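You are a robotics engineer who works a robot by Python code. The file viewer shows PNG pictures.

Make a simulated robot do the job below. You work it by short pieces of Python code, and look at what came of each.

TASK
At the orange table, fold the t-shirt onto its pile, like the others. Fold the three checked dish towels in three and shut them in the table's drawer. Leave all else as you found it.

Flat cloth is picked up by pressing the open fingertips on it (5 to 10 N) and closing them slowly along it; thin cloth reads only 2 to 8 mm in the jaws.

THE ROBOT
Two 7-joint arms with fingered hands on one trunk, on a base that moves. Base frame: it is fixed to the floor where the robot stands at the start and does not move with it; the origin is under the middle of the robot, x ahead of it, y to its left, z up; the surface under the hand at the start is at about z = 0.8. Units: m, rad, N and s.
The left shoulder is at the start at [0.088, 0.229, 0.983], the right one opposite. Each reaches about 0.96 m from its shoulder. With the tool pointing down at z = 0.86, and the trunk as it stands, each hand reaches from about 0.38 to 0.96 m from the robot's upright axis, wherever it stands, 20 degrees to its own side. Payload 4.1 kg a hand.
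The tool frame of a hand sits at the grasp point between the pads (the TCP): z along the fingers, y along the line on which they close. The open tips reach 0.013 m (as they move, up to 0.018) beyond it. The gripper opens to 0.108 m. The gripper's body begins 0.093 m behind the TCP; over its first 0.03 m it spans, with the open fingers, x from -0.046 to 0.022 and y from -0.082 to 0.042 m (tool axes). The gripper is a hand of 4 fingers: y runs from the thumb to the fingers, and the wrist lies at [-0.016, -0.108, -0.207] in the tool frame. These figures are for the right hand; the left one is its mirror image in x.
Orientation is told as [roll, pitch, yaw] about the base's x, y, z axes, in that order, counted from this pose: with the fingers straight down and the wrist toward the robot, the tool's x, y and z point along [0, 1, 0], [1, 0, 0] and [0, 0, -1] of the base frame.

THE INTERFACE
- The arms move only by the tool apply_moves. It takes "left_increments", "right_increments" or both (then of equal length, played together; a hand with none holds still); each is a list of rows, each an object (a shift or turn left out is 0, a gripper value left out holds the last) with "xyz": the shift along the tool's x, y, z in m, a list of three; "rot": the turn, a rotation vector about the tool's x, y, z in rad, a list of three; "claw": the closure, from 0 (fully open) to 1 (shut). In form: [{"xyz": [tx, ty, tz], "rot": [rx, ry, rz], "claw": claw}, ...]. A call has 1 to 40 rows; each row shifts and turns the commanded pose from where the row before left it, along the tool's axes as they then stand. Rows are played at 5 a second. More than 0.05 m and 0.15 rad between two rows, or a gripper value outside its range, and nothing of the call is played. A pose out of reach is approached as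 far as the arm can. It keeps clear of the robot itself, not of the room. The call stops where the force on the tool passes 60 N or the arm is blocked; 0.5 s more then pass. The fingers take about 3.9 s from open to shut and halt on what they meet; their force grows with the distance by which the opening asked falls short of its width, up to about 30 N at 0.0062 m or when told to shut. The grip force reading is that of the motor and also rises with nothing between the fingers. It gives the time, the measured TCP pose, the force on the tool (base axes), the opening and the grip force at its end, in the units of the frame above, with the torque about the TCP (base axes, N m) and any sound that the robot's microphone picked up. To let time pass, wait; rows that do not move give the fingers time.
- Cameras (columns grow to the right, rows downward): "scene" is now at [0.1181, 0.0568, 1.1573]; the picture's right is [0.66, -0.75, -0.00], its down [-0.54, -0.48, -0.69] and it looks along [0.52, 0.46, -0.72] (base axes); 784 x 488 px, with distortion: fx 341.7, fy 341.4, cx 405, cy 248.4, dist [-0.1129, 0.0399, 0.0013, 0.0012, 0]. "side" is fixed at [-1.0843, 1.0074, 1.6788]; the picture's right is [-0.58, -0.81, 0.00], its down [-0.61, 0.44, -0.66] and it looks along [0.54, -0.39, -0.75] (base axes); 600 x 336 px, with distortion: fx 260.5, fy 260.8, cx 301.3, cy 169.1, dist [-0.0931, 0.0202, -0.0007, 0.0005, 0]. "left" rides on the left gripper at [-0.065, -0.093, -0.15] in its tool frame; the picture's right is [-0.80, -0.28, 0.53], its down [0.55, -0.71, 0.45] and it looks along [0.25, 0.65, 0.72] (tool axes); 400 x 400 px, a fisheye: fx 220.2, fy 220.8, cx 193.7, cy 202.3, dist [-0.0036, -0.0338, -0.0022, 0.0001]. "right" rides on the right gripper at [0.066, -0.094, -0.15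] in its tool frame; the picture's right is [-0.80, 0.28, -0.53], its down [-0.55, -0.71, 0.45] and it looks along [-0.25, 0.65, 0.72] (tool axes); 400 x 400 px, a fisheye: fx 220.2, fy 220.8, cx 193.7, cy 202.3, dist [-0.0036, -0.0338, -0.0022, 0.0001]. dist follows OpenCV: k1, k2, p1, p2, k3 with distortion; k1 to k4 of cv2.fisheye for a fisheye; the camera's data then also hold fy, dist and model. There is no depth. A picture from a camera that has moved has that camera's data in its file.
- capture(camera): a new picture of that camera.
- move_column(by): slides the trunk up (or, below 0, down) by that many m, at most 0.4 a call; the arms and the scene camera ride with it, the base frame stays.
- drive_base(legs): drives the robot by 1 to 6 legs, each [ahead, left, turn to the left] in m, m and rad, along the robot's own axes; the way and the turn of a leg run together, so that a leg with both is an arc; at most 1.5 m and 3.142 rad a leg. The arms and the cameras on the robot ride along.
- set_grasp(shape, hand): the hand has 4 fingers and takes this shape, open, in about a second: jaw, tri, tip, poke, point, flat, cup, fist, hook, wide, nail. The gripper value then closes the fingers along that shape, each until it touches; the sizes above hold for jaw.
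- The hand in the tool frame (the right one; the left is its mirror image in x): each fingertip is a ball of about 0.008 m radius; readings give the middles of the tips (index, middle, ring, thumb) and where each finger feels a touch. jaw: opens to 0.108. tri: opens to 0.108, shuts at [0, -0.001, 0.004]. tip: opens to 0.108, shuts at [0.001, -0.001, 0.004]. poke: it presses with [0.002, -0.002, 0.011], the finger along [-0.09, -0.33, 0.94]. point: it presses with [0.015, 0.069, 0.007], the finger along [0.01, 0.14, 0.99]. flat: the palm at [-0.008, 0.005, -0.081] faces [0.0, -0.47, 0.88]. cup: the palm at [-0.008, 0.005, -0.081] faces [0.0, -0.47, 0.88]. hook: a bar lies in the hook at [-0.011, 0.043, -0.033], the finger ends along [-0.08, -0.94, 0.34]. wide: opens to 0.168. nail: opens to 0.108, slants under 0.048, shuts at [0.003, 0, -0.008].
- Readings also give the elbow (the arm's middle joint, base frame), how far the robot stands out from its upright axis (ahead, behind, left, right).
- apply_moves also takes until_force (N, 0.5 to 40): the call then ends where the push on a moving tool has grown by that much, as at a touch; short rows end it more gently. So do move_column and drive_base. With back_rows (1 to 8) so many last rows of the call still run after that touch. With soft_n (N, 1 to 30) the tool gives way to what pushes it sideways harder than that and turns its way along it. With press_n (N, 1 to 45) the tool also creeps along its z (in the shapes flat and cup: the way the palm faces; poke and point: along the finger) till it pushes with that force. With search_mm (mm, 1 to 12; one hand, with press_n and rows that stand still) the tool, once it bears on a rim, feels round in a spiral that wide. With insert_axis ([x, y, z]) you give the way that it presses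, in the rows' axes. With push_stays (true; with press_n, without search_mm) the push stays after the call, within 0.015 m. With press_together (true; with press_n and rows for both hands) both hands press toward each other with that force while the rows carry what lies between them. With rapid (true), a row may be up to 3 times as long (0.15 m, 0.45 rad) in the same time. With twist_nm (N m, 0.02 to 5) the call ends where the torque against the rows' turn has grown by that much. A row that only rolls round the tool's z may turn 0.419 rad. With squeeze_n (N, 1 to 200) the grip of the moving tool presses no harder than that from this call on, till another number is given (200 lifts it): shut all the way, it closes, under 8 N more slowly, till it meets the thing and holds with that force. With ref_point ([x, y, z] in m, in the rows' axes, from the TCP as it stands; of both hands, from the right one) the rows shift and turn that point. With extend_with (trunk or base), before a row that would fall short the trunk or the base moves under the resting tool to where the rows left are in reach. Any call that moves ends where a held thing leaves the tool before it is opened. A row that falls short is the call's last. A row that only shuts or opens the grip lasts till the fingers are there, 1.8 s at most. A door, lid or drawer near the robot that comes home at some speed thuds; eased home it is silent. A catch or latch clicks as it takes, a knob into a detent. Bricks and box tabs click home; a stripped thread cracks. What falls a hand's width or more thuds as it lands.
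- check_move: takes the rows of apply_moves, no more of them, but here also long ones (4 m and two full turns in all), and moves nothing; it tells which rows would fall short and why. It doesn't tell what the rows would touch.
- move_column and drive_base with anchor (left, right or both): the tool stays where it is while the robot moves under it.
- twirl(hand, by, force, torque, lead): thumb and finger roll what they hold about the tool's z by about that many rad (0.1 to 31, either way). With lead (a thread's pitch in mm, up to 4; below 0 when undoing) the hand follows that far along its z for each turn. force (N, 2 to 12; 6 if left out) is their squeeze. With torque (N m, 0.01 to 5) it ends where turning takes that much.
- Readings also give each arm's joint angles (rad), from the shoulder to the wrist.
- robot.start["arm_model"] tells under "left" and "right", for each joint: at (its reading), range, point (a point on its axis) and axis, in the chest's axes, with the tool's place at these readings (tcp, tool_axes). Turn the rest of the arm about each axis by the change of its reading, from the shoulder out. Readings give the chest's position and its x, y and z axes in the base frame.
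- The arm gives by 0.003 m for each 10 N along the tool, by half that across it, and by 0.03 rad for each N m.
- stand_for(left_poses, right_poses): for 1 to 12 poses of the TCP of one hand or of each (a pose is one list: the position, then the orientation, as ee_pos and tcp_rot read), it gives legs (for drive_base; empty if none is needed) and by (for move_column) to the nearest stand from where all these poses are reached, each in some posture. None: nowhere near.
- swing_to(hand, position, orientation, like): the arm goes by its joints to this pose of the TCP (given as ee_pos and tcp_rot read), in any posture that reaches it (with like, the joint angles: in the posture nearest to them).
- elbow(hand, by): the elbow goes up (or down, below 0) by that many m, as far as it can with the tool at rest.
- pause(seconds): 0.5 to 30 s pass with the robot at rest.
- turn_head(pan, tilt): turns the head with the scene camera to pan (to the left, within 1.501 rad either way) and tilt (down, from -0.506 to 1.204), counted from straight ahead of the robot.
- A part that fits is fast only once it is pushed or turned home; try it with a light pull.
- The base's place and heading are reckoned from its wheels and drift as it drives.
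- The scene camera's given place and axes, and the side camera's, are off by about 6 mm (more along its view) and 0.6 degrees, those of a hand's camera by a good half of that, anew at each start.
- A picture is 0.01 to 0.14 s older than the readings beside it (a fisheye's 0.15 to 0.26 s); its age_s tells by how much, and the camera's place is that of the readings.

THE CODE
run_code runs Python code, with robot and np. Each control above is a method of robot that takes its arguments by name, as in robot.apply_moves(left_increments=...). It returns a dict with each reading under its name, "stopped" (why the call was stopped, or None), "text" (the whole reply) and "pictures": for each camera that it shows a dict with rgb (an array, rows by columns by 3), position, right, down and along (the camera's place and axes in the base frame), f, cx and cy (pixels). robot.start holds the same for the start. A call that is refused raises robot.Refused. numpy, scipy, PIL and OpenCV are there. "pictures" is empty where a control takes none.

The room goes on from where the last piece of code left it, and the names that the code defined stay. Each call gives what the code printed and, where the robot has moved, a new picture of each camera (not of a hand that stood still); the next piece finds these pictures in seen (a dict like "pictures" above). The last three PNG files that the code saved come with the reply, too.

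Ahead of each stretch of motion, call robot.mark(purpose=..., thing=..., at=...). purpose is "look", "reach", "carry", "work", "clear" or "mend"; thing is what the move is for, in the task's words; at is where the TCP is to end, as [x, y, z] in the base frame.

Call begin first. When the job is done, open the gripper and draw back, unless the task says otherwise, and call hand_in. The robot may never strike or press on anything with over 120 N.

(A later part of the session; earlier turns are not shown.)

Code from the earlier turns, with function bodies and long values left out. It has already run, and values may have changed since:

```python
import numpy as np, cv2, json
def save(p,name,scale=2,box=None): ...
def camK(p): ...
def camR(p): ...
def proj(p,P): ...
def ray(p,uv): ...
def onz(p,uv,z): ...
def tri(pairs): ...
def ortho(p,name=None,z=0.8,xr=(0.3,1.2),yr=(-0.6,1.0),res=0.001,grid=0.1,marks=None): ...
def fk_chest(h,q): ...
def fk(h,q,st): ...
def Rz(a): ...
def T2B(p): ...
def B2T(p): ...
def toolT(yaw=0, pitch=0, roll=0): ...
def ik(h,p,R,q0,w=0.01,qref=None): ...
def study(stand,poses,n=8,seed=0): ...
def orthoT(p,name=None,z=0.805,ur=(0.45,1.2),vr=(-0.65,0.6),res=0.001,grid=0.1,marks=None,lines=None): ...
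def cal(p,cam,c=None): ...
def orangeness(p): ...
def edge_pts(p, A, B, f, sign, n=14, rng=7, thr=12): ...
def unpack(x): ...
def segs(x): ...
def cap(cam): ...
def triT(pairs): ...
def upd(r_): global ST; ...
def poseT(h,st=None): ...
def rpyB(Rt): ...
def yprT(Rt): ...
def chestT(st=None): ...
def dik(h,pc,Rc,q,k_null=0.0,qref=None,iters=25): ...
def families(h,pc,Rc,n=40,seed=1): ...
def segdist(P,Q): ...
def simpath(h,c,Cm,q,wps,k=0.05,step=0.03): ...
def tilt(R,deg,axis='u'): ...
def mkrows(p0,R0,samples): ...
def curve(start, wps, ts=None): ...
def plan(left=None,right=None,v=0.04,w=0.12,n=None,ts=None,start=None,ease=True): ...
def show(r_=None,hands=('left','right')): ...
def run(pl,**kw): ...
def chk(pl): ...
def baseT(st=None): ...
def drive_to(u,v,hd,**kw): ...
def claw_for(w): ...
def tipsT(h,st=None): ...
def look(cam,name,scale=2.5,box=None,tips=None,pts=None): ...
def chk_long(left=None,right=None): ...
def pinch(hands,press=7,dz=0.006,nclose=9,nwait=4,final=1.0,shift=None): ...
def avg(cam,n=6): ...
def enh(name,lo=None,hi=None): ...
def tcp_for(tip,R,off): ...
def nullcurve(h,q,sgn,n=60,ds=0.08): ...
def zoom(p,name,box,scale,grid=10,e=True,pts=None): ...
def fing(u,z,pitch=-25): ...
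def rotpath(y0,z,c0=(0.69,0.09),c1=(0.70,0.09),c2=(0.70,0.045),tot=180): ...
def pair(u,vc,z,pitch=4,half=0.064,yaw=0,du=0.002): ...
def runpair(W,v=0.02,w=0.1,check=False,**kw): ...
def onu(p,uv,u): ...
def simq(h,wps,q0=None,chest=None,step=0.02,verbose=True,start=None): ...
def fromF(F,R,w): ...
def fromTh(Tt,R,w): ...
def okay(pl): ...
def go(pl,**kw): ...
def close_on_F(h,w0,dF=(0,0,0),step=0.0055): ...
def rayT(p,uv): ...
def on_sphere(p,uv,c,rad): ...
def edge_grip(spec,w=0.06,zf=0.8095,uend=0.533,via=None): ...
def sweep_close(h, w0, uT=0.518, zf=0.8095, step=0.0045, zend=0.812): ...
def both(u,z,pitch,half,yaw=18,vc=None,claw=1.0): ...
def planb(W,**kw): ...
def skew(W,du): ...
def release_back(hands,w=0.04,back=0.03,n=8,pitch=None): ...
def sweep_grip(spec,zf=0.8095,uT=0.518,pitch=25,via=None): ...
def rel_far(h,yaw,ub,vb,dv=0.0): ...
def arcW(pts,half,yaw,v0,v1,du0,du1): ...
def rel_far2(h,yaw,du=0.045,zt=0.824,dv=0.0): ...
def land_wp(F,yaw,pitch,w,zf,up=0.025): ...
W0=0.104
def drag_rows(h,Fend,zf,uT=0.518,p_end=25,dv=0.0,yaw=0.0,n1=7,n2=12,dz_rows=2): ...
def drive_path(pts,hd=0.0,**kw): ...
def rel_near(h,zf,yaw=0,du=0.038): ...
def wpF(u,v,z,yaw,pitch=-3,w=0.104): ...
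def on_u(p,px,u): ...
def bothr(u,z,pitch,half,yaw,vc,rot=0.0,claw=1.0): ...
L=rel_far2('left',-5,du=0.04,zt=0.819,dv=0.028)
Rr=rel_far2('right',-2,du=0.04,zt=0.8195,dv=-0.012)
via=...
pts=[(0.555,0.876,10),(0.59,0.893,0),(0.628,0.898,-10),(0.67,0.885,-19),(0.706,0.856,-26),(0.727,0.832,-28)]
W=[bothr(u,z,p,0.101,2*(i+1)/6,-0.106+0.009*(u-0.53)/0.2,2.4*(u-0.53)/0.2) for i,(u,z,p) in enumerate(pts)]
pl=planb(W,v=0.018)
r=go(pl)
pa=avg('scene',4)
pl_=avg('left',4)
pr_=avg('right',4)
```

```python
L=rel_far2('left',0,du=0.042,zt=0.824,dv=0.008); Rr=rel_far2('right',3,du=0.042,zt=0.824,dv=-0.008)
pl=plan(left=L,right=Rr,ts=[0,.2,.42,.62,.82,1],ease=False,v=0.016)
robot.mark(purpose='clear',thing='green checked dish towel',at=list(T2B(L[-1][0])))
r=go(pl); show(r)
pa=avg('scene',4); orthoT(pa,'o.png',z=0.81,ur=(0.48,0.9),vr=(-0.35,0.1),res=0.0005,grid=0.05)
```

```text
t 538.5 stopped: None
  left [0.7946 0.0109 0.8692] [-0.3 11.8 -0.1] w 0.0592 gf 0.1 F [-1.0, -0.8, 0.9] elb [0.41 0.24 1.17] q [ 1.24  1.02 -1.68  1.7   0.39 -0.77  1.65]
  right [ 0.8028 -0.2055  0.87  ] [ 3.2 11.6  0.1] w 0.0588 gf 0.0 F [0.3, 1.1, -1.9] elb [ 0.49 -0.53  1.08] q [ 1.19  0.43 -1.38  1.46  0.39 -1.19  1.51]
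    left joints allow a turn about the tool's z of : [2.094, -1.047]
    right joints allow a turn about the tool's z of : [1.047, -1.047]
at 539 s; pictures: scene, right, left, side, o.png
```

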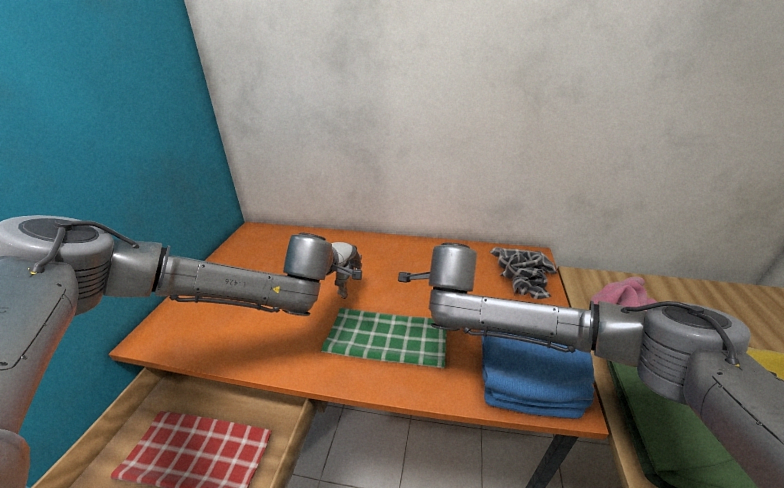

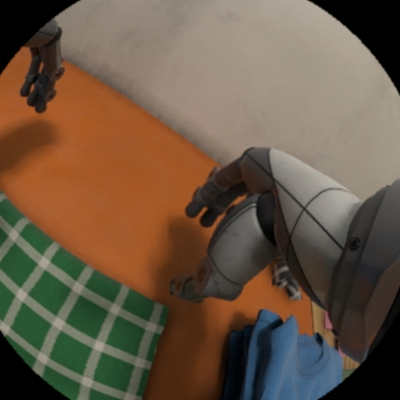

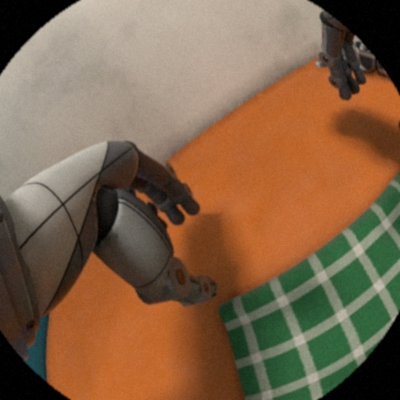

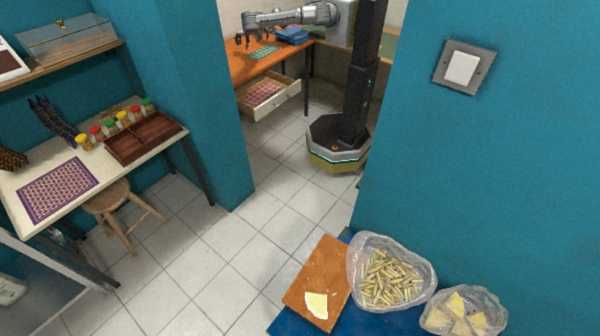

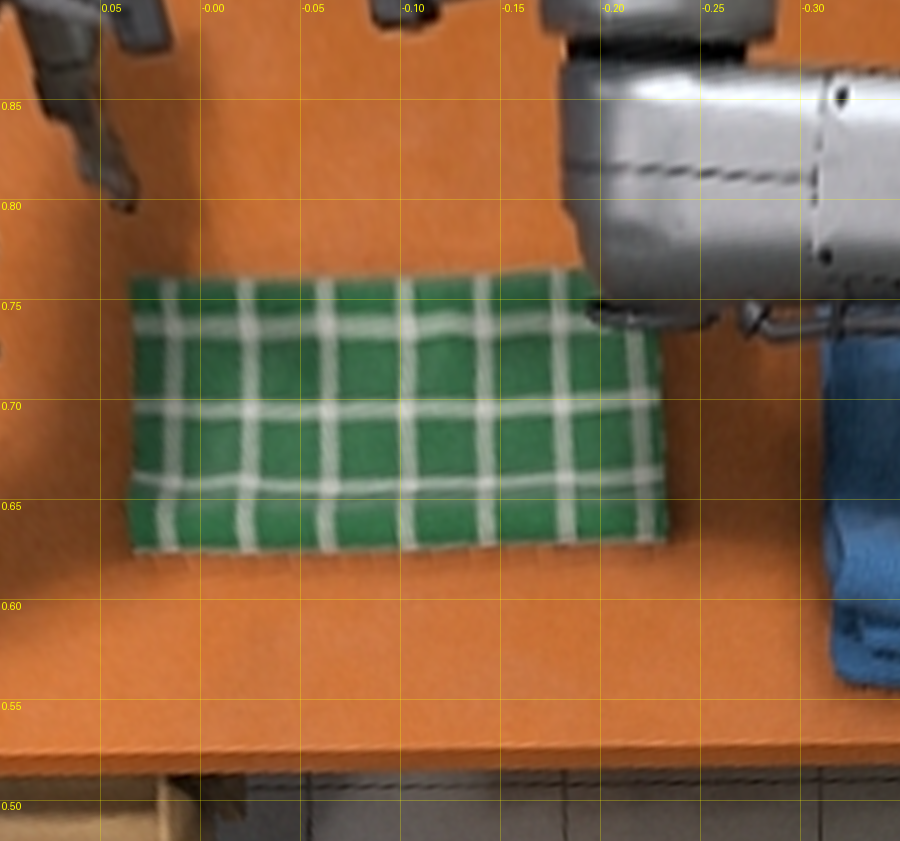

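```python
L=[([0.70,0.004,0.868],toolT(0,4),claw_for(0.09))]+land_wp((0.671,0.002),0,-3,W0,0.8115)
Rr=[([0.71,-0.201,0.868],toolT(1,4),claw_for(0.09))]+land_wp((0.675,-0.199),0,-3,W0,0.812)
robot.mark(purpose='reach',thing='green checked dish towel',at=list(T2B(L[-1][0])))
r=go(plan(left=L,right=Rr,v=0.024)); show(r); print(tipsT('left')[:2],tipsT('right')[:2])
rl,wl=drag_rows('left',0.578,0.8103,uT=0.519,dz_rows=1,n1=4,dv=-0.008); rr,wr=drag_rows('right',0.578,0.811,uT=0.519,dz_rows=1,n1=4,dv=-0.008)
robot.mark(purpose='work',thing='green checked dish towel',at=list(T2B([0.548,-0.006,0.80])))
r=go({'left_increments':rl,'right_increments':rr}); show(r); print(wl,wr); print(tipsT('left'),tipsT('right'))
orthoT(avg('scene',3),'o.png',z=0.808,ur=(0.45,0.85),vr=(-0.35,0.15),res=0.0005,grid=0.05)
```

```text
t 542.0 stopped: None
  left [0.6118 0.0017 0.8194] [ 0.4 -2.6  0.2] w 0.1038 gf 0.1 F [-0.5, 0.0, 1.7] elb [0.36 0.29 1.18] q [ 1.18  1.17 -1.76  2.16  0.42 -1.01  1.73]
  right [ 0.6163 -0.1995  0.8187] [-0.2 -2.7  0.2] w 0.1044 gf 0.0 F [1.4, -0.9, 0.2] elb [ 0.47 -0.55  1.03] q [ 1.04  0.45 -1.39  1.91  0.48 -1.58  1.69]
    left joints allow a turn about the tool's z of : [1.222, -1.047]
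    right joints allow a turn about the tool's z of : [1.047, -1.396]
[[ 0.6708 -0.0077  0.8132]
 [ 0.6716  0.0123  0.8122]] [[ 0.6762 -0.1909  0.8116]
 [ 0.6748 -0.2085  0.8119]]
t 546.0 stopped: None
  left [ 0.5469 -0.006   0.8019] [-0.3 24.7 -0. ] w 0.0558 gf 0.1 F [-1.6, 2.6, 2.2] elb [0.3  0.31 1.09] q [ 0.8   1.15 -1.79  2.22 -0.5  -1.29  2.05]
  right [ 0.5467 -0.2083  0.801 ] [ 0.4 24.8 -0.1] w 0.0502 gf 0.0 F [-2.3, 2.6, 0.1] elb [ 0.44 -0.55  0.98] q [ 0.94  0.4  -1.75  2.02 -0.2  -1.82  1.96]
    left joints allow a turn about the tool's z of : [5.934, -1.047]
    right joints allow a turn about the tool's z of : [0.698, -3.491]
0.04909929721878695 0.04909929721878695
[[ 0.575  -0.0141  0.8103]
 [ 0.5797  0.0038  0.8124]
 [ 0.5758  0.0213  0.8143]
 [ 0.5125 -0.0019  0.7833]] [[ 0.5792 -0.2002  0.8118]
 [ 0.5775 -0.2187  0.8106]
 [ 0.5765 -0.2354  0.8142]
 [ 0.5196 -0.2118  0.7851]]
at 546 s; pictures: scene, right, left, side, o.png
```

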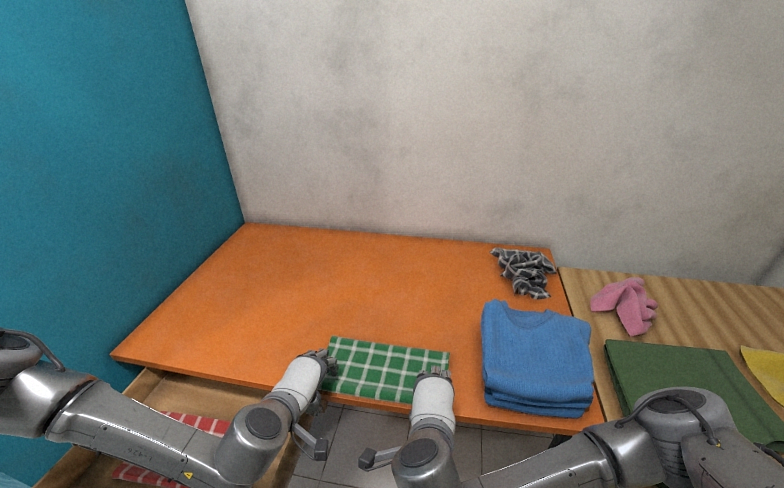

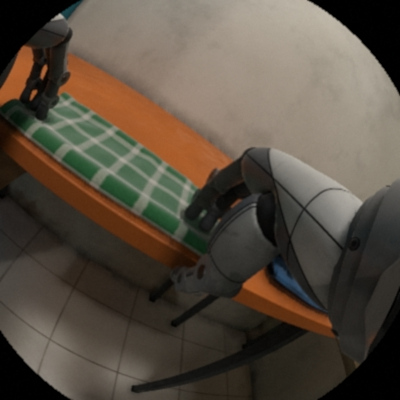

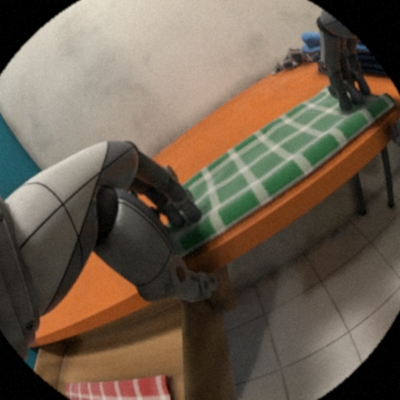

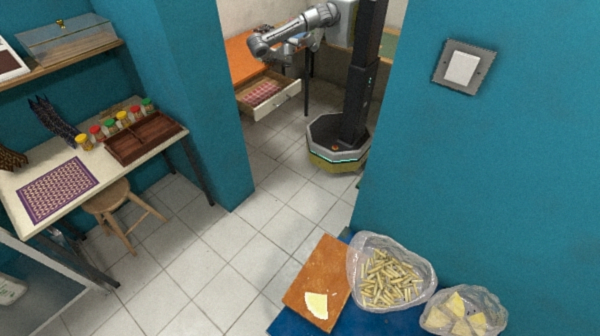

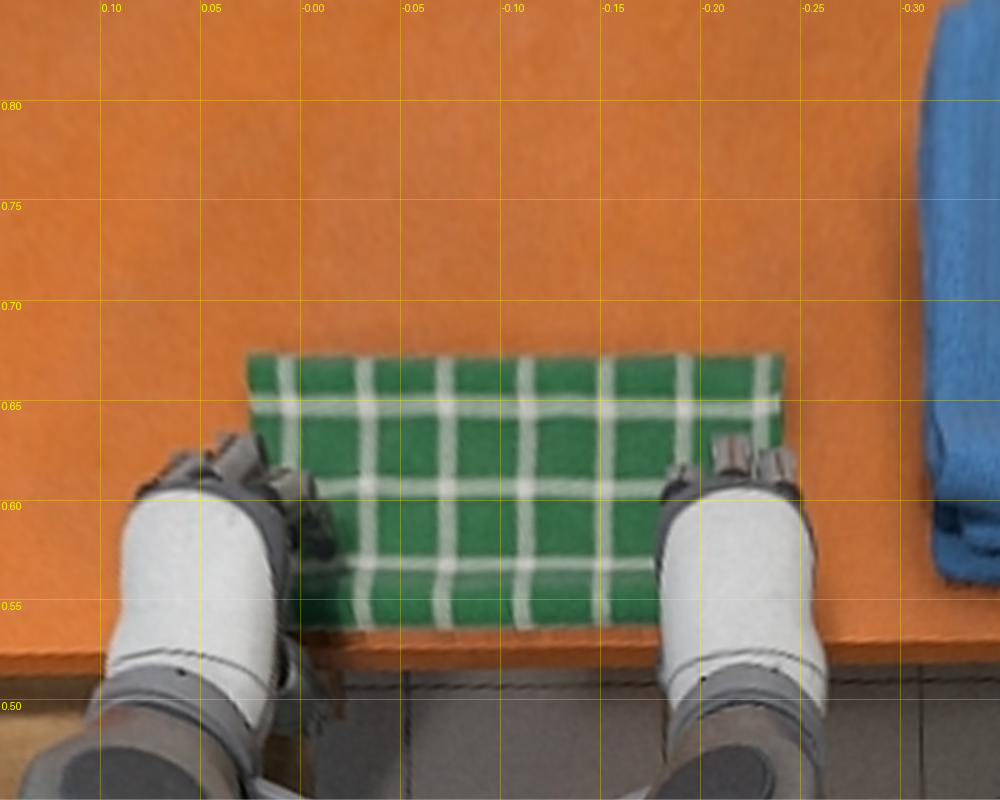

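```python
n=11
robot.mark(purpose='reach',thing='green checked dish towel',at=list(T2B([0.525,-0.006,0.812])))
r=go({h+'_increments':sweep_close(h,0.0491,step=0.0491/n+1e-9,zf=0.811,zend=0.8135) for h in ['left','right']}); show(r)
VC=-0.107
robot.mark(purpose='carry',thing='green checked dish towel',at=list(T2B([0.615,-0.006,0.94])))
r=go(planb([both(0.528,0.825,24,0.1008,0),both(0.535,0.852,22,0.1005,0)],v=0.015)); show(r)
```

```text
t 549.9 stopped: None
  left [ 0.525  -0.0051  0.8146] [-0.4 24.6  0.1] w 0.0016 gf 29.8 F [-1.6, 0.6, 3.4] elb [0.29 0.31 1.09] q [ 0.78  1.18 -1.79  2.3  -0.52 -1.34  2.03]
  right [ 0.5248 -0.2077  0.8137] [ 0.4 24.7 -0.1] w 0.0036 gf 29.8 F [0.4, 2.3, 1.3] elb [ 0.43 -0.55  0.98] q [ 0.92  0.39 -1.75  2.08 -0.22 -1.89  1.93]
    left_mean force : [-1.49, 0.4, 2.11]
    right_mean force : [0.52, 2.37, 0.66]
    left joints allow a turn about the tool's z of : [5.934, -0.873]
    right joints allow a turn about the tool's z of : [0.698, -3.316]
t 551.2 stopped: None
  left [ 0.535  -0.0067  0.851 ] [ 0.2 21.9 -0. ] w 0.0008 gf 30.1 F [-2.1, 0.9, -1.3] elb [0.3  0.32 1.12] q [ 0.87  1.22 -1.77  2.39 -0.37 -1.34  1.97]
  right [ 0.5348 -0.2074  0.8514] [-0.1 21.9 -0.1] w 0.0036 gf 30.4 F [0.1, 0.3, -2.1] elb [ 0.45 -0.55  0.99] q [ 0.97  0.4  -1.66  2.15 -0.1  -1.93  1.88]
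    left joints allow a turn about the tool's z of : [5.411, -1.047]
    right joints allow a turn about the tool's z of : [0.524, -3.316]
at 551 s; pictures: scene, right, left, side
```

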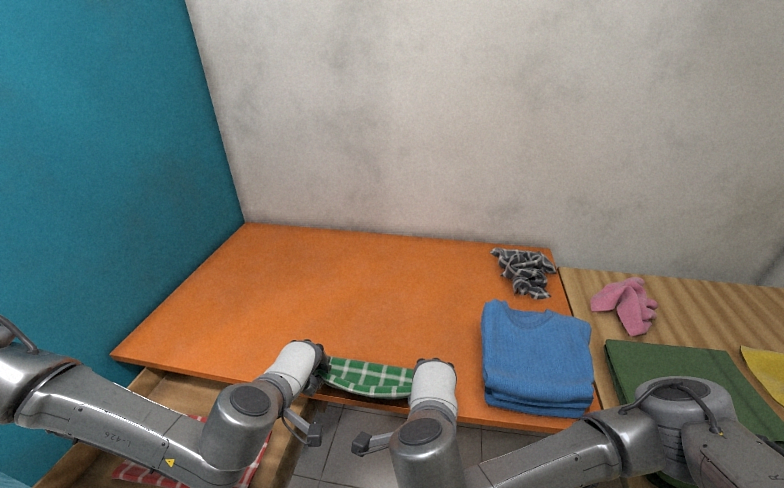

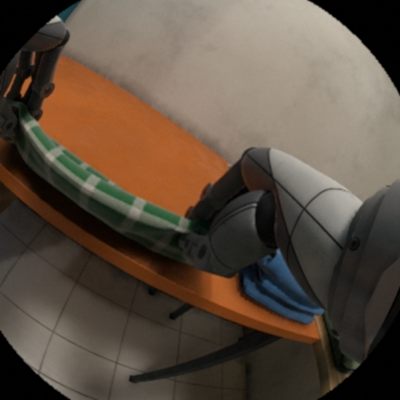

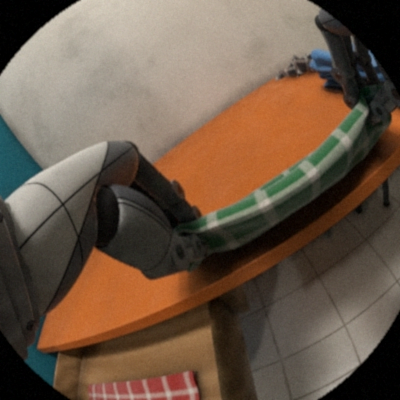

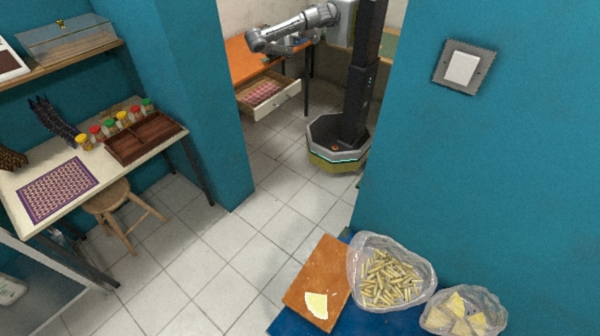

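```python
r=go(planb([both(0.568,0.892,20,0.102,0),both(0.618,0.935,18,0.1025,0)],v=0.022)); show(r)
assert r['left_grip_force']>25 and r['right_grip_force']>25
robot.mark(purpose='carry',thing='green checked dish towel',at=list(T2B([0.45,0.33,0.935])))
r=drive_path([(-0.135,-0.10),(-0.135,0.085)],hd=0.6); show(r); print(baseT())
pa=avg('scene',4); pl_=avg('left',3); pr_=avg('right',3)
orthoT(pa,'o2.png',z=0.71,ur=(0.2,0.62),vr=(-0.02,0.48),res=0.0005,grid=0.05)
zoom(pl_,'l.png',(160,100,400,340),3.5); zoom(pr_,'r.png',(0,100,240,340),3.5)
```

```text
t 554.0 stopped: None
  left [ 0.6187 -0.0043  0.9346] [ 0.1 18.2 -0.1] w 0.0008 gf 29.9 F [-2.5, 0.1, -0.8] elb [0.33 0.31 1.2 ] q [ 1.14  1.29 -1.65  2.37  0.08 -1.19  1.84]
  right [ 0.6187 -0.2097  0.9349] [-0.2 18.4 -0.1] w 0.0034 gf 29.7 F [-0.1, 1.8, -1.4] elb [ 0.48 -0.56  1.06] q [ 1.12  0.49 -1.41  2.13  0.19 -1.81  1.75]
    left joints allow a turn about the tool's z of : [6.283, -1.396]
    right joints allow a turn about the tool's z of : [0.873, -1.745]
t 557.5 stopped: None
  left [0.4531 0.3182 0.9342] [-0.3 18.2 -0.1] w 0.0008 gf 30.3 F [-2.6, 0.3, 0.5] elb [0.17 0.64 1.2 ] q [ 1.14  1.29 -1.65  2.37  0.07 -1.19  1.84]
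  right [0.4522 0.113  0.935 ] [-0.5 18.1  0.1] w 0.0034 gf 30.0 F [-1.3, 1.7, -0.9] elb [ 0.31 -0.24  1.06] q [ 1.12  0.49 -1.41  2.13  0.19 -1.81  1.75]
(array([-0.1281,  0.0784]), np.float64(0.9471000900293571))
at 558 s; pictures: scene, right, left, side, o2.png, l.png, r.png
```

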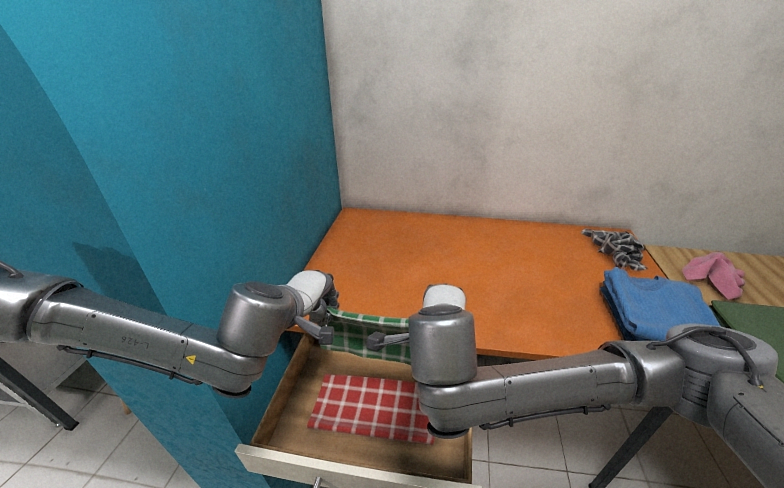

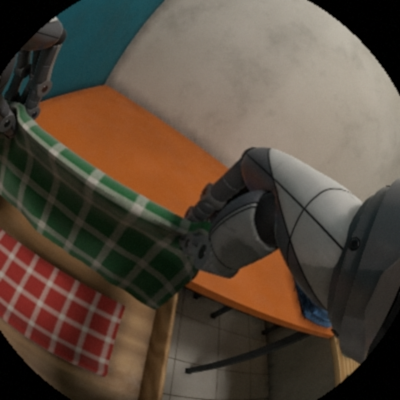

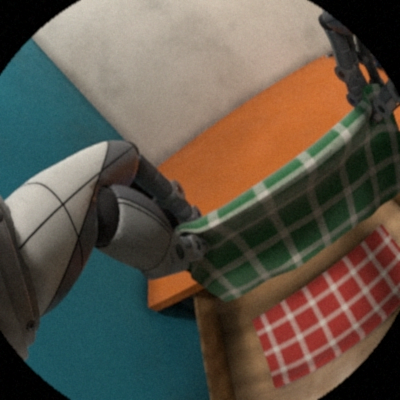

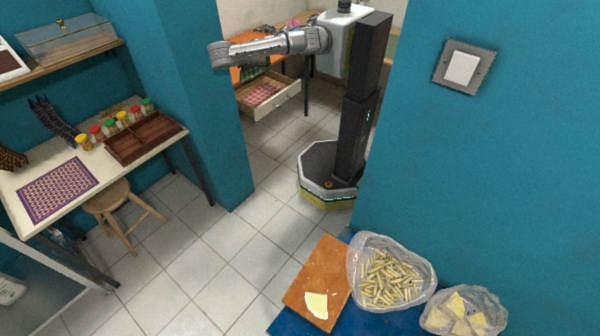

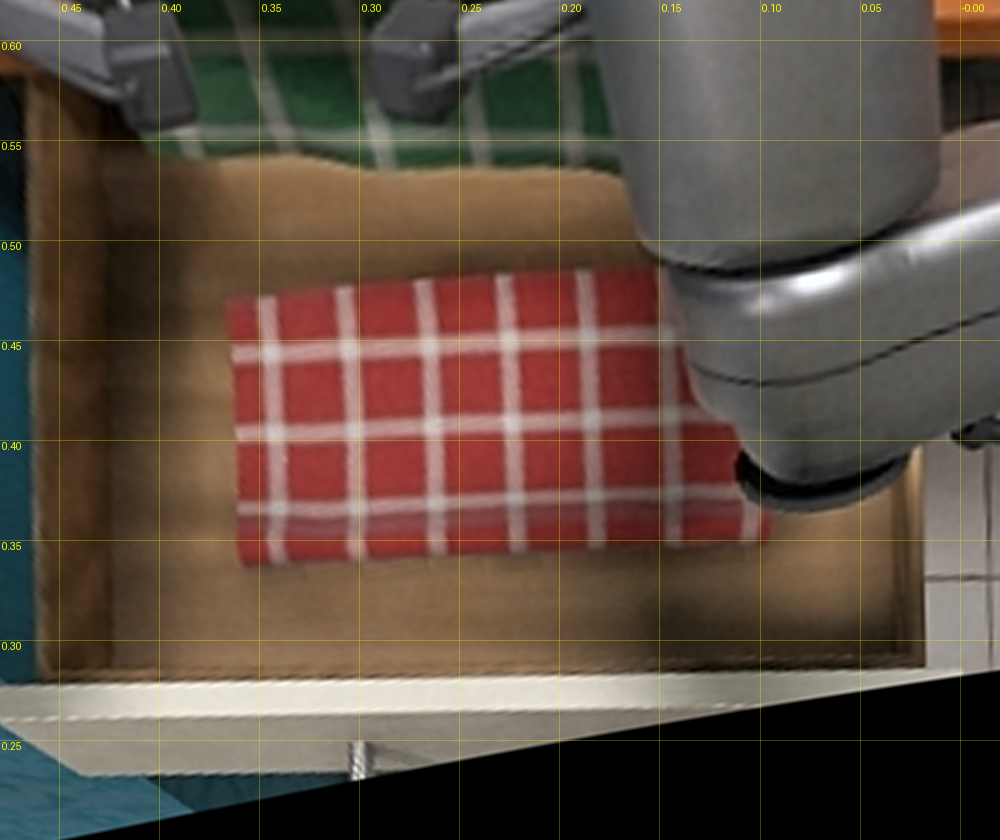

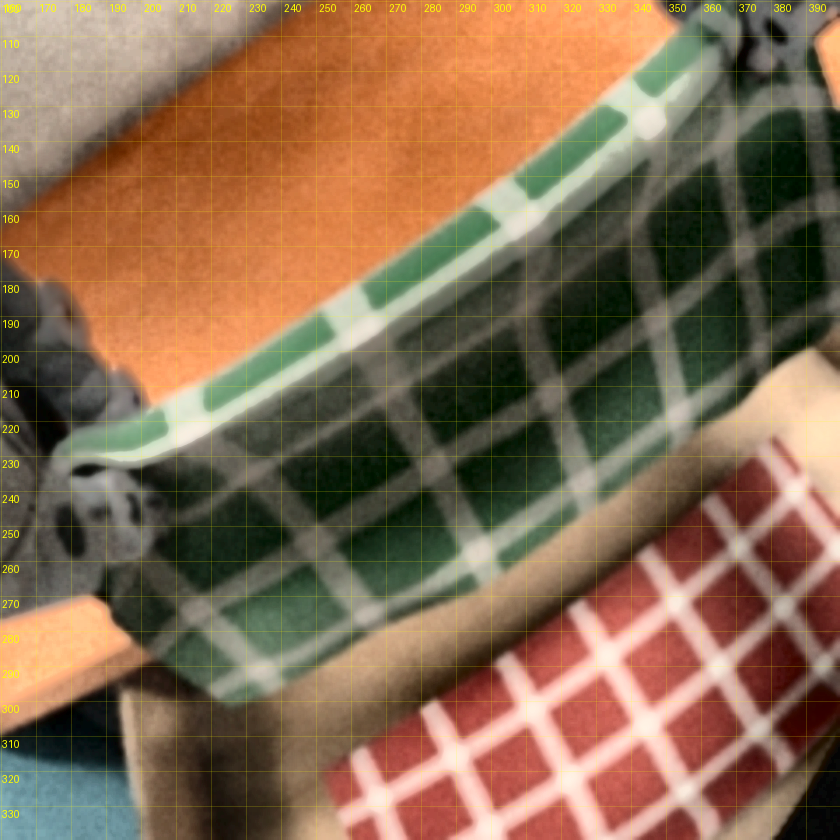

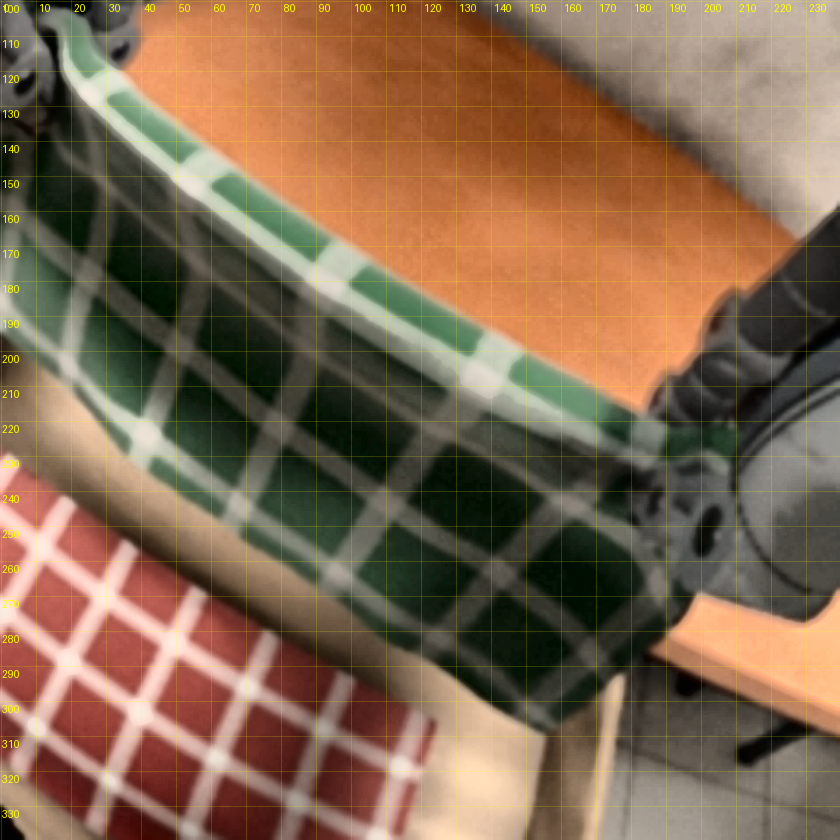

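```python
pts=[(0.495,0.885,20),(0.522,0.838,22),(0.497,0.81,21),(0.462,0.783,19),(0.429,0.758,17),(0.405,0.744,16),(0.391,0.739,15)]
W=[bothr(u,z,p,0.1025,0,0.224 if i==0 else 0.23,1.0 if i==0 else 2.0) for i,(u,z,p) in enumerate(pts)]
simq('left',[w_[0] for w_ in W][:3])
pl=planb(W,v=0.016); print(len(pl['left_increments']))
robot.mark(purpose='carry',thing='green checked dish towel',at=list(T2B(W[-1][0][0])))
r=go(pl); show(r)
zoom(avg('scene',3),'s.png',(230,320,490,488),4)
```

```text
left [0.493 0.326 0.885] err 0.000 q [ 1.03  1.19 -1.61  2.17 -0.02 -1.12  1.86] elb [0.18 0.63 1.15] max elb v(u>.25) -9.00
left [0.518 0.332 0.838] err 0.000 q [ 0.94  1.11 -1.59  2.01 -0.13 -1.06  1.9 ] elb [0.18 0.62 1.11] max elb v(u>.25) -9.00
left [0.493 0.332 0.81 ] err 0.000 q [ 0.86  1.1  -1.58  2.02 -0.19 -1.08  1.91] elb [0.17 0.62 1.09] max elb v(u>.25) -9.00
26
t 564.0 stopped: None
  left [0.3873 0.3334 0.7392] [ 2.1 15.1 -0.1] w 0.0006 gf 30.3 F [-0.3, -1.5, -0.1] elb [0.14 0.63 1.07] q [ 0.76  1.11 -1.74  2.1  -0.34 -1.17  2.03]
  right [0.3943 0.1278 0.7388] [ 1.8 15.1 -0.1] w 0.0034 gf 30.1 F [-0.9, 0.2, -1.2] elb [ 0.25 -0.23  0.96] q [ 0.86  0.38 -1.67  1.87 -0.1  -1.6   1.88]
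    left joints allow a turn about the tool's z of : [5.934, -1.047]
    right joints allow a turn about the tool's z of : [0.873, -3.84]
at 564 s; pictures: scene, right, left, side, s.png
```

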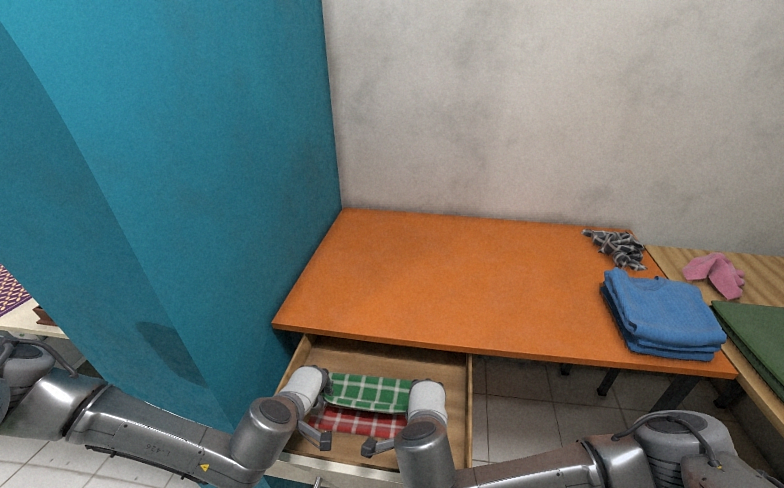

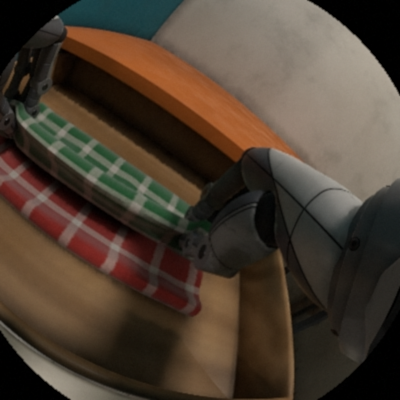

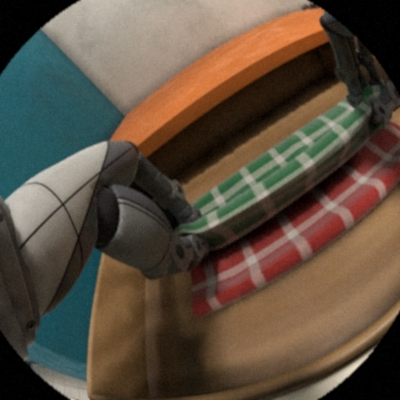

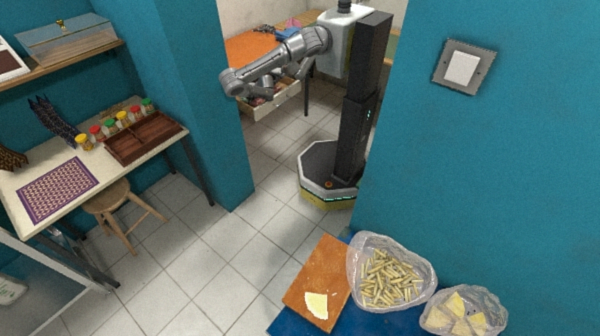

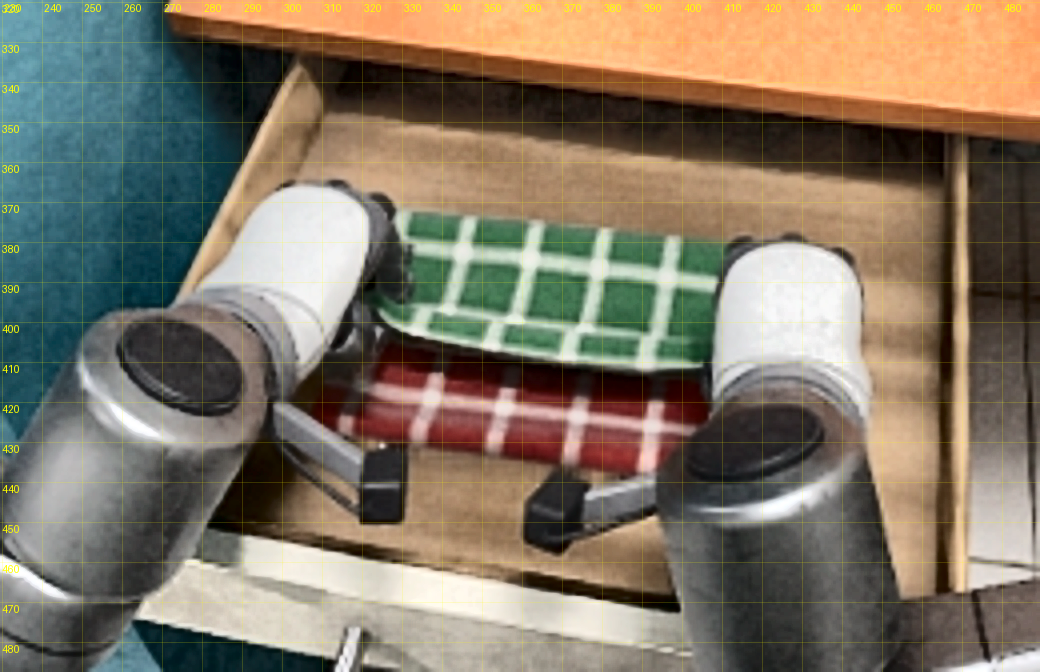

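```python
def rel_near(h,zf,yaw=0,du=0.042):
    p0,R0=poseT(h); F0=p0+R0@np.array([0,0.0075,0.004])
    def wp(u,z,p,w): return (fromF([u,F0[1],z],toolT(yaw,p),w),toolT(yaw,p),claw_for(w))
    return [wp(F0[0]-0.003,zf+0.003,8,0.018),wp(F0[0]-0.008,zf,0,0.034),wp(F0[0]-0.03,zf,-4,0.037),wp(F0[0]-du,zf+0.008,-4,0.037),wp(F0[0]-du+0.004,zf+0.05,-1,0.04)]
L=rel_near('left',0.7335,2); Rr=rel_near('right',0.7335,2)
pl=plan(left=L,right=Rr,ts=[0,.22,.44,.66,.82,1],ease=False,v=0.02); print(len(pl['left_increments']))
robot.mark(purpose='clear',thing='green checked dish towel',at=list(T2B([0.47,0.30,0.95])))
r=go(pl)
r=go(plan(left=[([0.38,0.325,0.86],toolT(0,4),claw_for(0.05)),([0.47,0.30,0.95],toolT(-5,8),claw_for(0.06))],right=[([0.385,0.115,0.87],toolT(0,4),claw_for(0.05)),([0.46,0.03,0.99],toolT(-5,14),claw_for(0.06))],v=0.045)); show(r)
pa=avg('scene',4); zoom(pa,'s.png',(230,320,490,488),4)
orthoT(pa,'o2.png',z=0.718,ur=(0.2,0.62),vr=(-0.02,0.48),res=0.0005,grid=0.05)
```

```text
15
t 569.6 stopped: None
  left [0.4697 0.3    0.9515] [-5.3  8.1 -0.1] w 0.0594 gf 0.0 F [-0.7, -0.3, -0.3] elb [0.18 0.62 1.23] q [ 1.3   1.27 -1.64  2.32  0.45 -1.06  1.65]
  right [0.4605 0.031  0.9899] [-4.9 13.6 -0.1] w 0.0588 gf 0.1 F [-1.8, 0.2, -1.4] elb [ 0.3  -0.3   1.09] q [ 1.11  0.68 -1.22  2.28  0.39 -1.87  1.68]
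    left joints allow a turn about the tool's z of : [1.047, -1.571]
    right joints allow a turn about the tool's z of : [1.047, -4.887]
at 570 s; pictures: scene, right, left, side, s.png, o2.png
```

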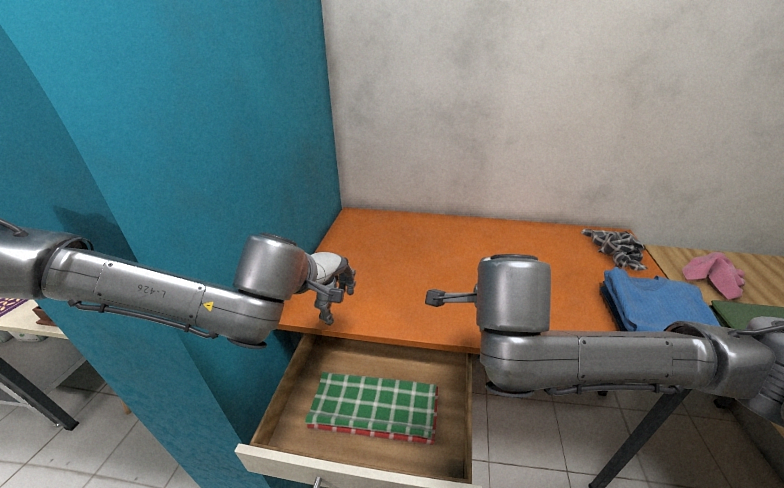

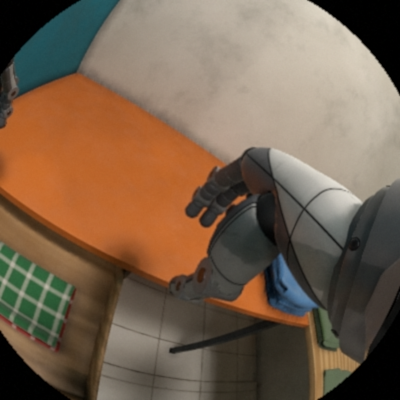

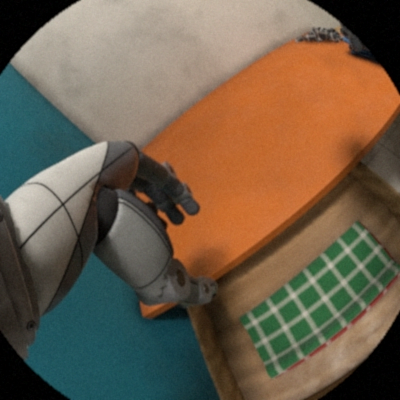

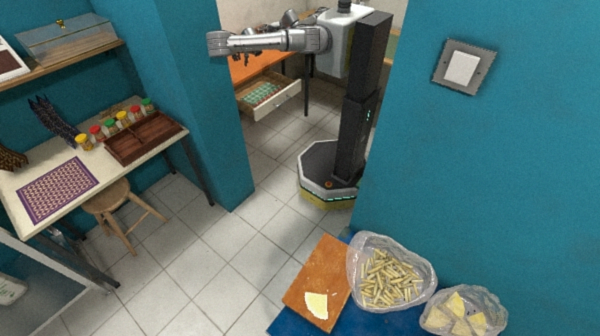

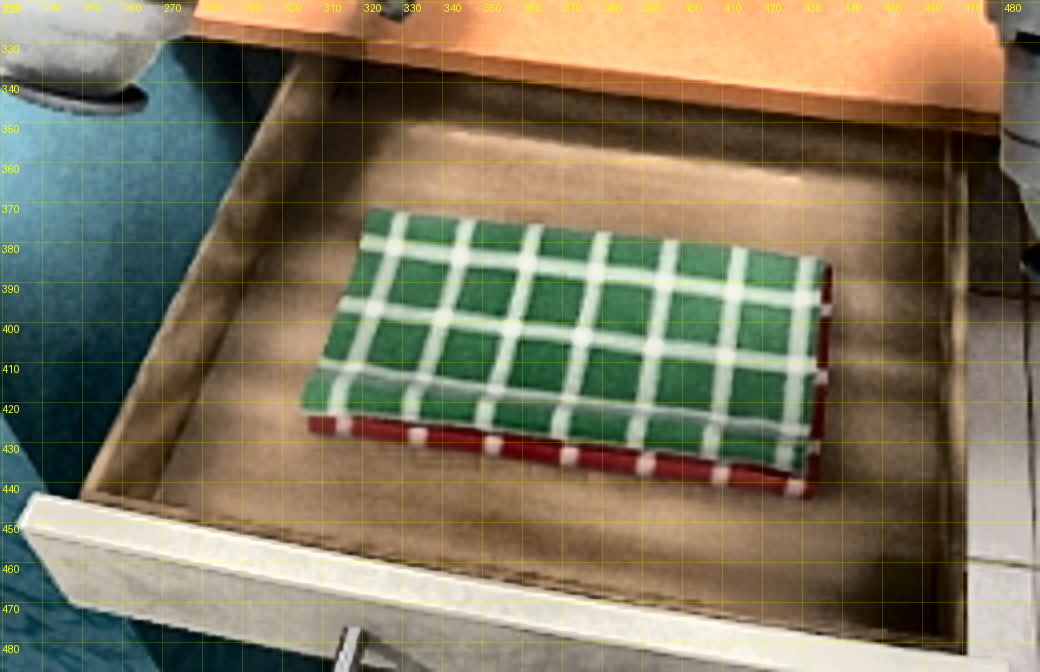

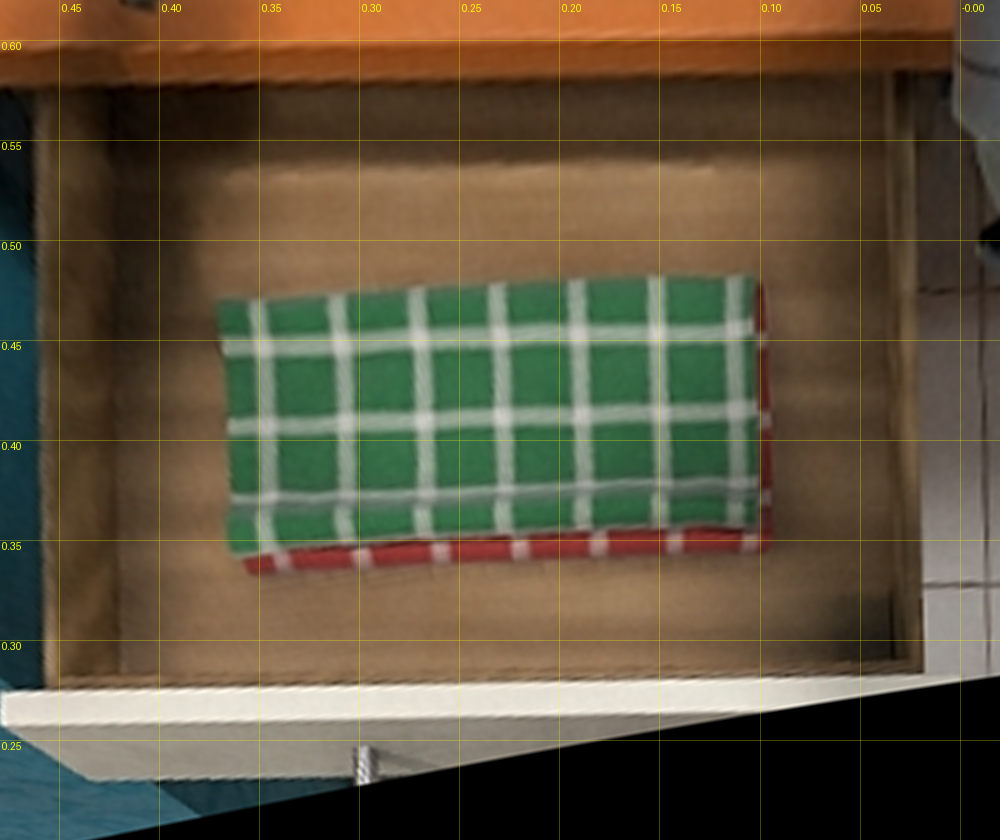

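```python
robot.mark(purpose='reach',thing='dark grey checked dish towel',at=list(T2B([0.73,-0.30,0.99])))
r=drive_path([(-0.128,-0.145),(0.14,-0.255)],hd=0.3); show(r); print(baseT())
pa=avg('scene',6); pl_=avg('left',6); pr_=avg('right',6)
orthoT(pa,'o.png',z=0.805,ur=(0.48,1.2),vr=(-0.62,0.15),res=0.0007,grid=0.05)
```

```text
t 573.5 stopped: None
  left [ 0.7385 -0.0222  0.9502] [-5.1  8.1 -0.1] w 0.0594 gf 0.1 F [-1.2, -0.1, -0.6] elb [0.45 0.3  1.23] q [ 1.3   1.27 -1.64  2.31  0.44 -1.06  1.65]
  right [ 0.7305 -0.2915  0.9897] [-4.7 13.8 -0.3] w 0.0592 gf 0.1 F [0.9, 0.1, 0.1] elb [ 0.57 -0.63  1.09] q [ 1.12  0.68 -1.22  2.28  0.39 -1.87  1.68]
(array([ 0.1415, -0.246 ]), np.float64(1.0043958695424395))
at 574 s; pictures: scene, right, left, side, o.png
```

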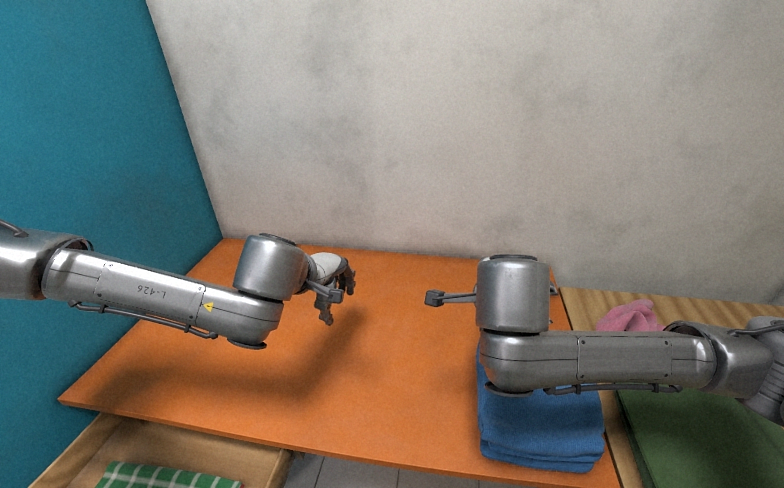

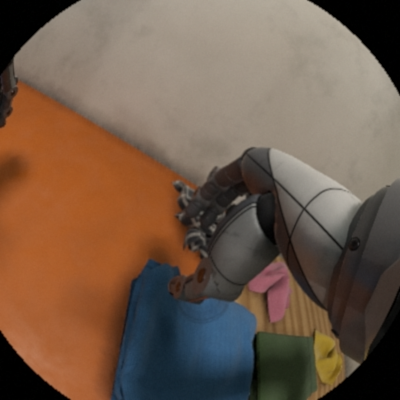

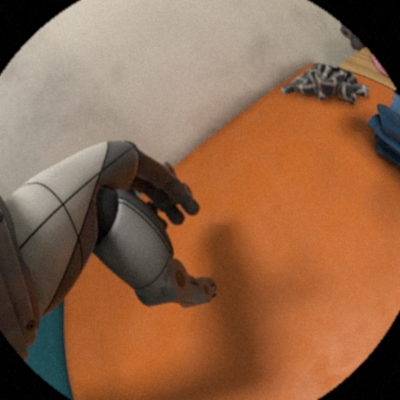

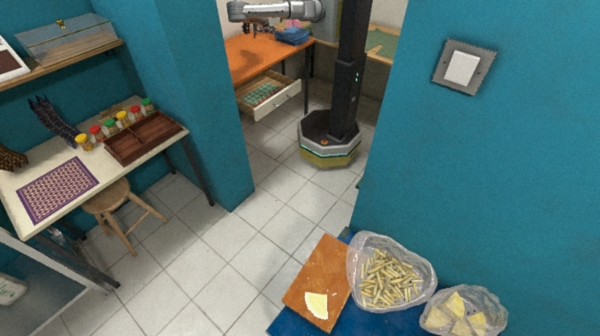

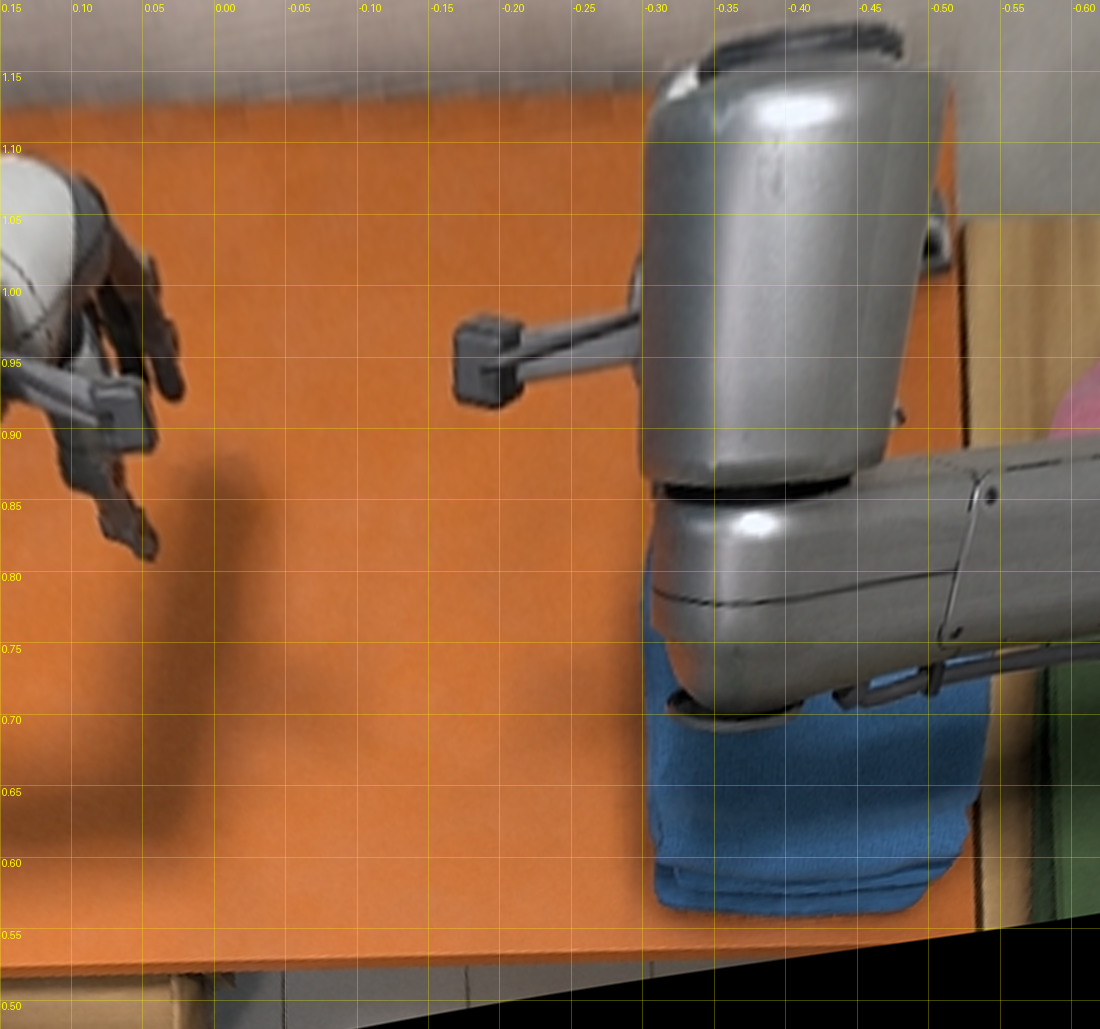

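```python
zoom(pl_,'l.png',(270,45,380,120),9)
Rr=[([0.86,-0.42,0.955],toolT(-12,8),claw_for(0.07))]
simq('right',Rr)
robot.mark(purpose='reach',thing='dark grey checked dish towel',at=list(T2B(Rr[-1][0])))
r=go(plan(right=Rr,v=0.035)); show(r)
pr2=avg('right',8); pa=avg('scene',6)
zoom(pr2,'r.png',(60,90,260,290),5); zoom(pa,'s.png',(460,240,600,360),7)
```

```text
right [ 0.86  -0.42   0.955] err 0.000 q [ 1.    0.83 -1.02  1.91  0.5  -1.53  1.41] elb [ 0.54 -0.69  1.08] max elb v(u>.25) -0.64
t 575.5 stopped: None
  left [ 0.7375 -0.0223  0.9509] [-5.1  8.2 -0.1] w 0.0594 gf 0.1 F [-1.5, -0.1, -0.9] elb [0.45 0.3  1.23] q [ 1.3   1.27 -1.64  2.32  0.44 -1.06  1.65]
  right [ 0.8593 -0.4199  0.9555] [-11.9   8.    0. ] w 0.0688 gf 0.1 F [-0.4, 0.8, 0.6] elb [ 0.54 -0.69  1.11] q [ 1.05  0.87 -1.1   1.92  0.53 -1.48  1.47]
    right joints allow a turn about the tool's z of : [1.571, -4.014]
at 576 s; pictures: scene, right, side, l.png, r.png, s.png
```

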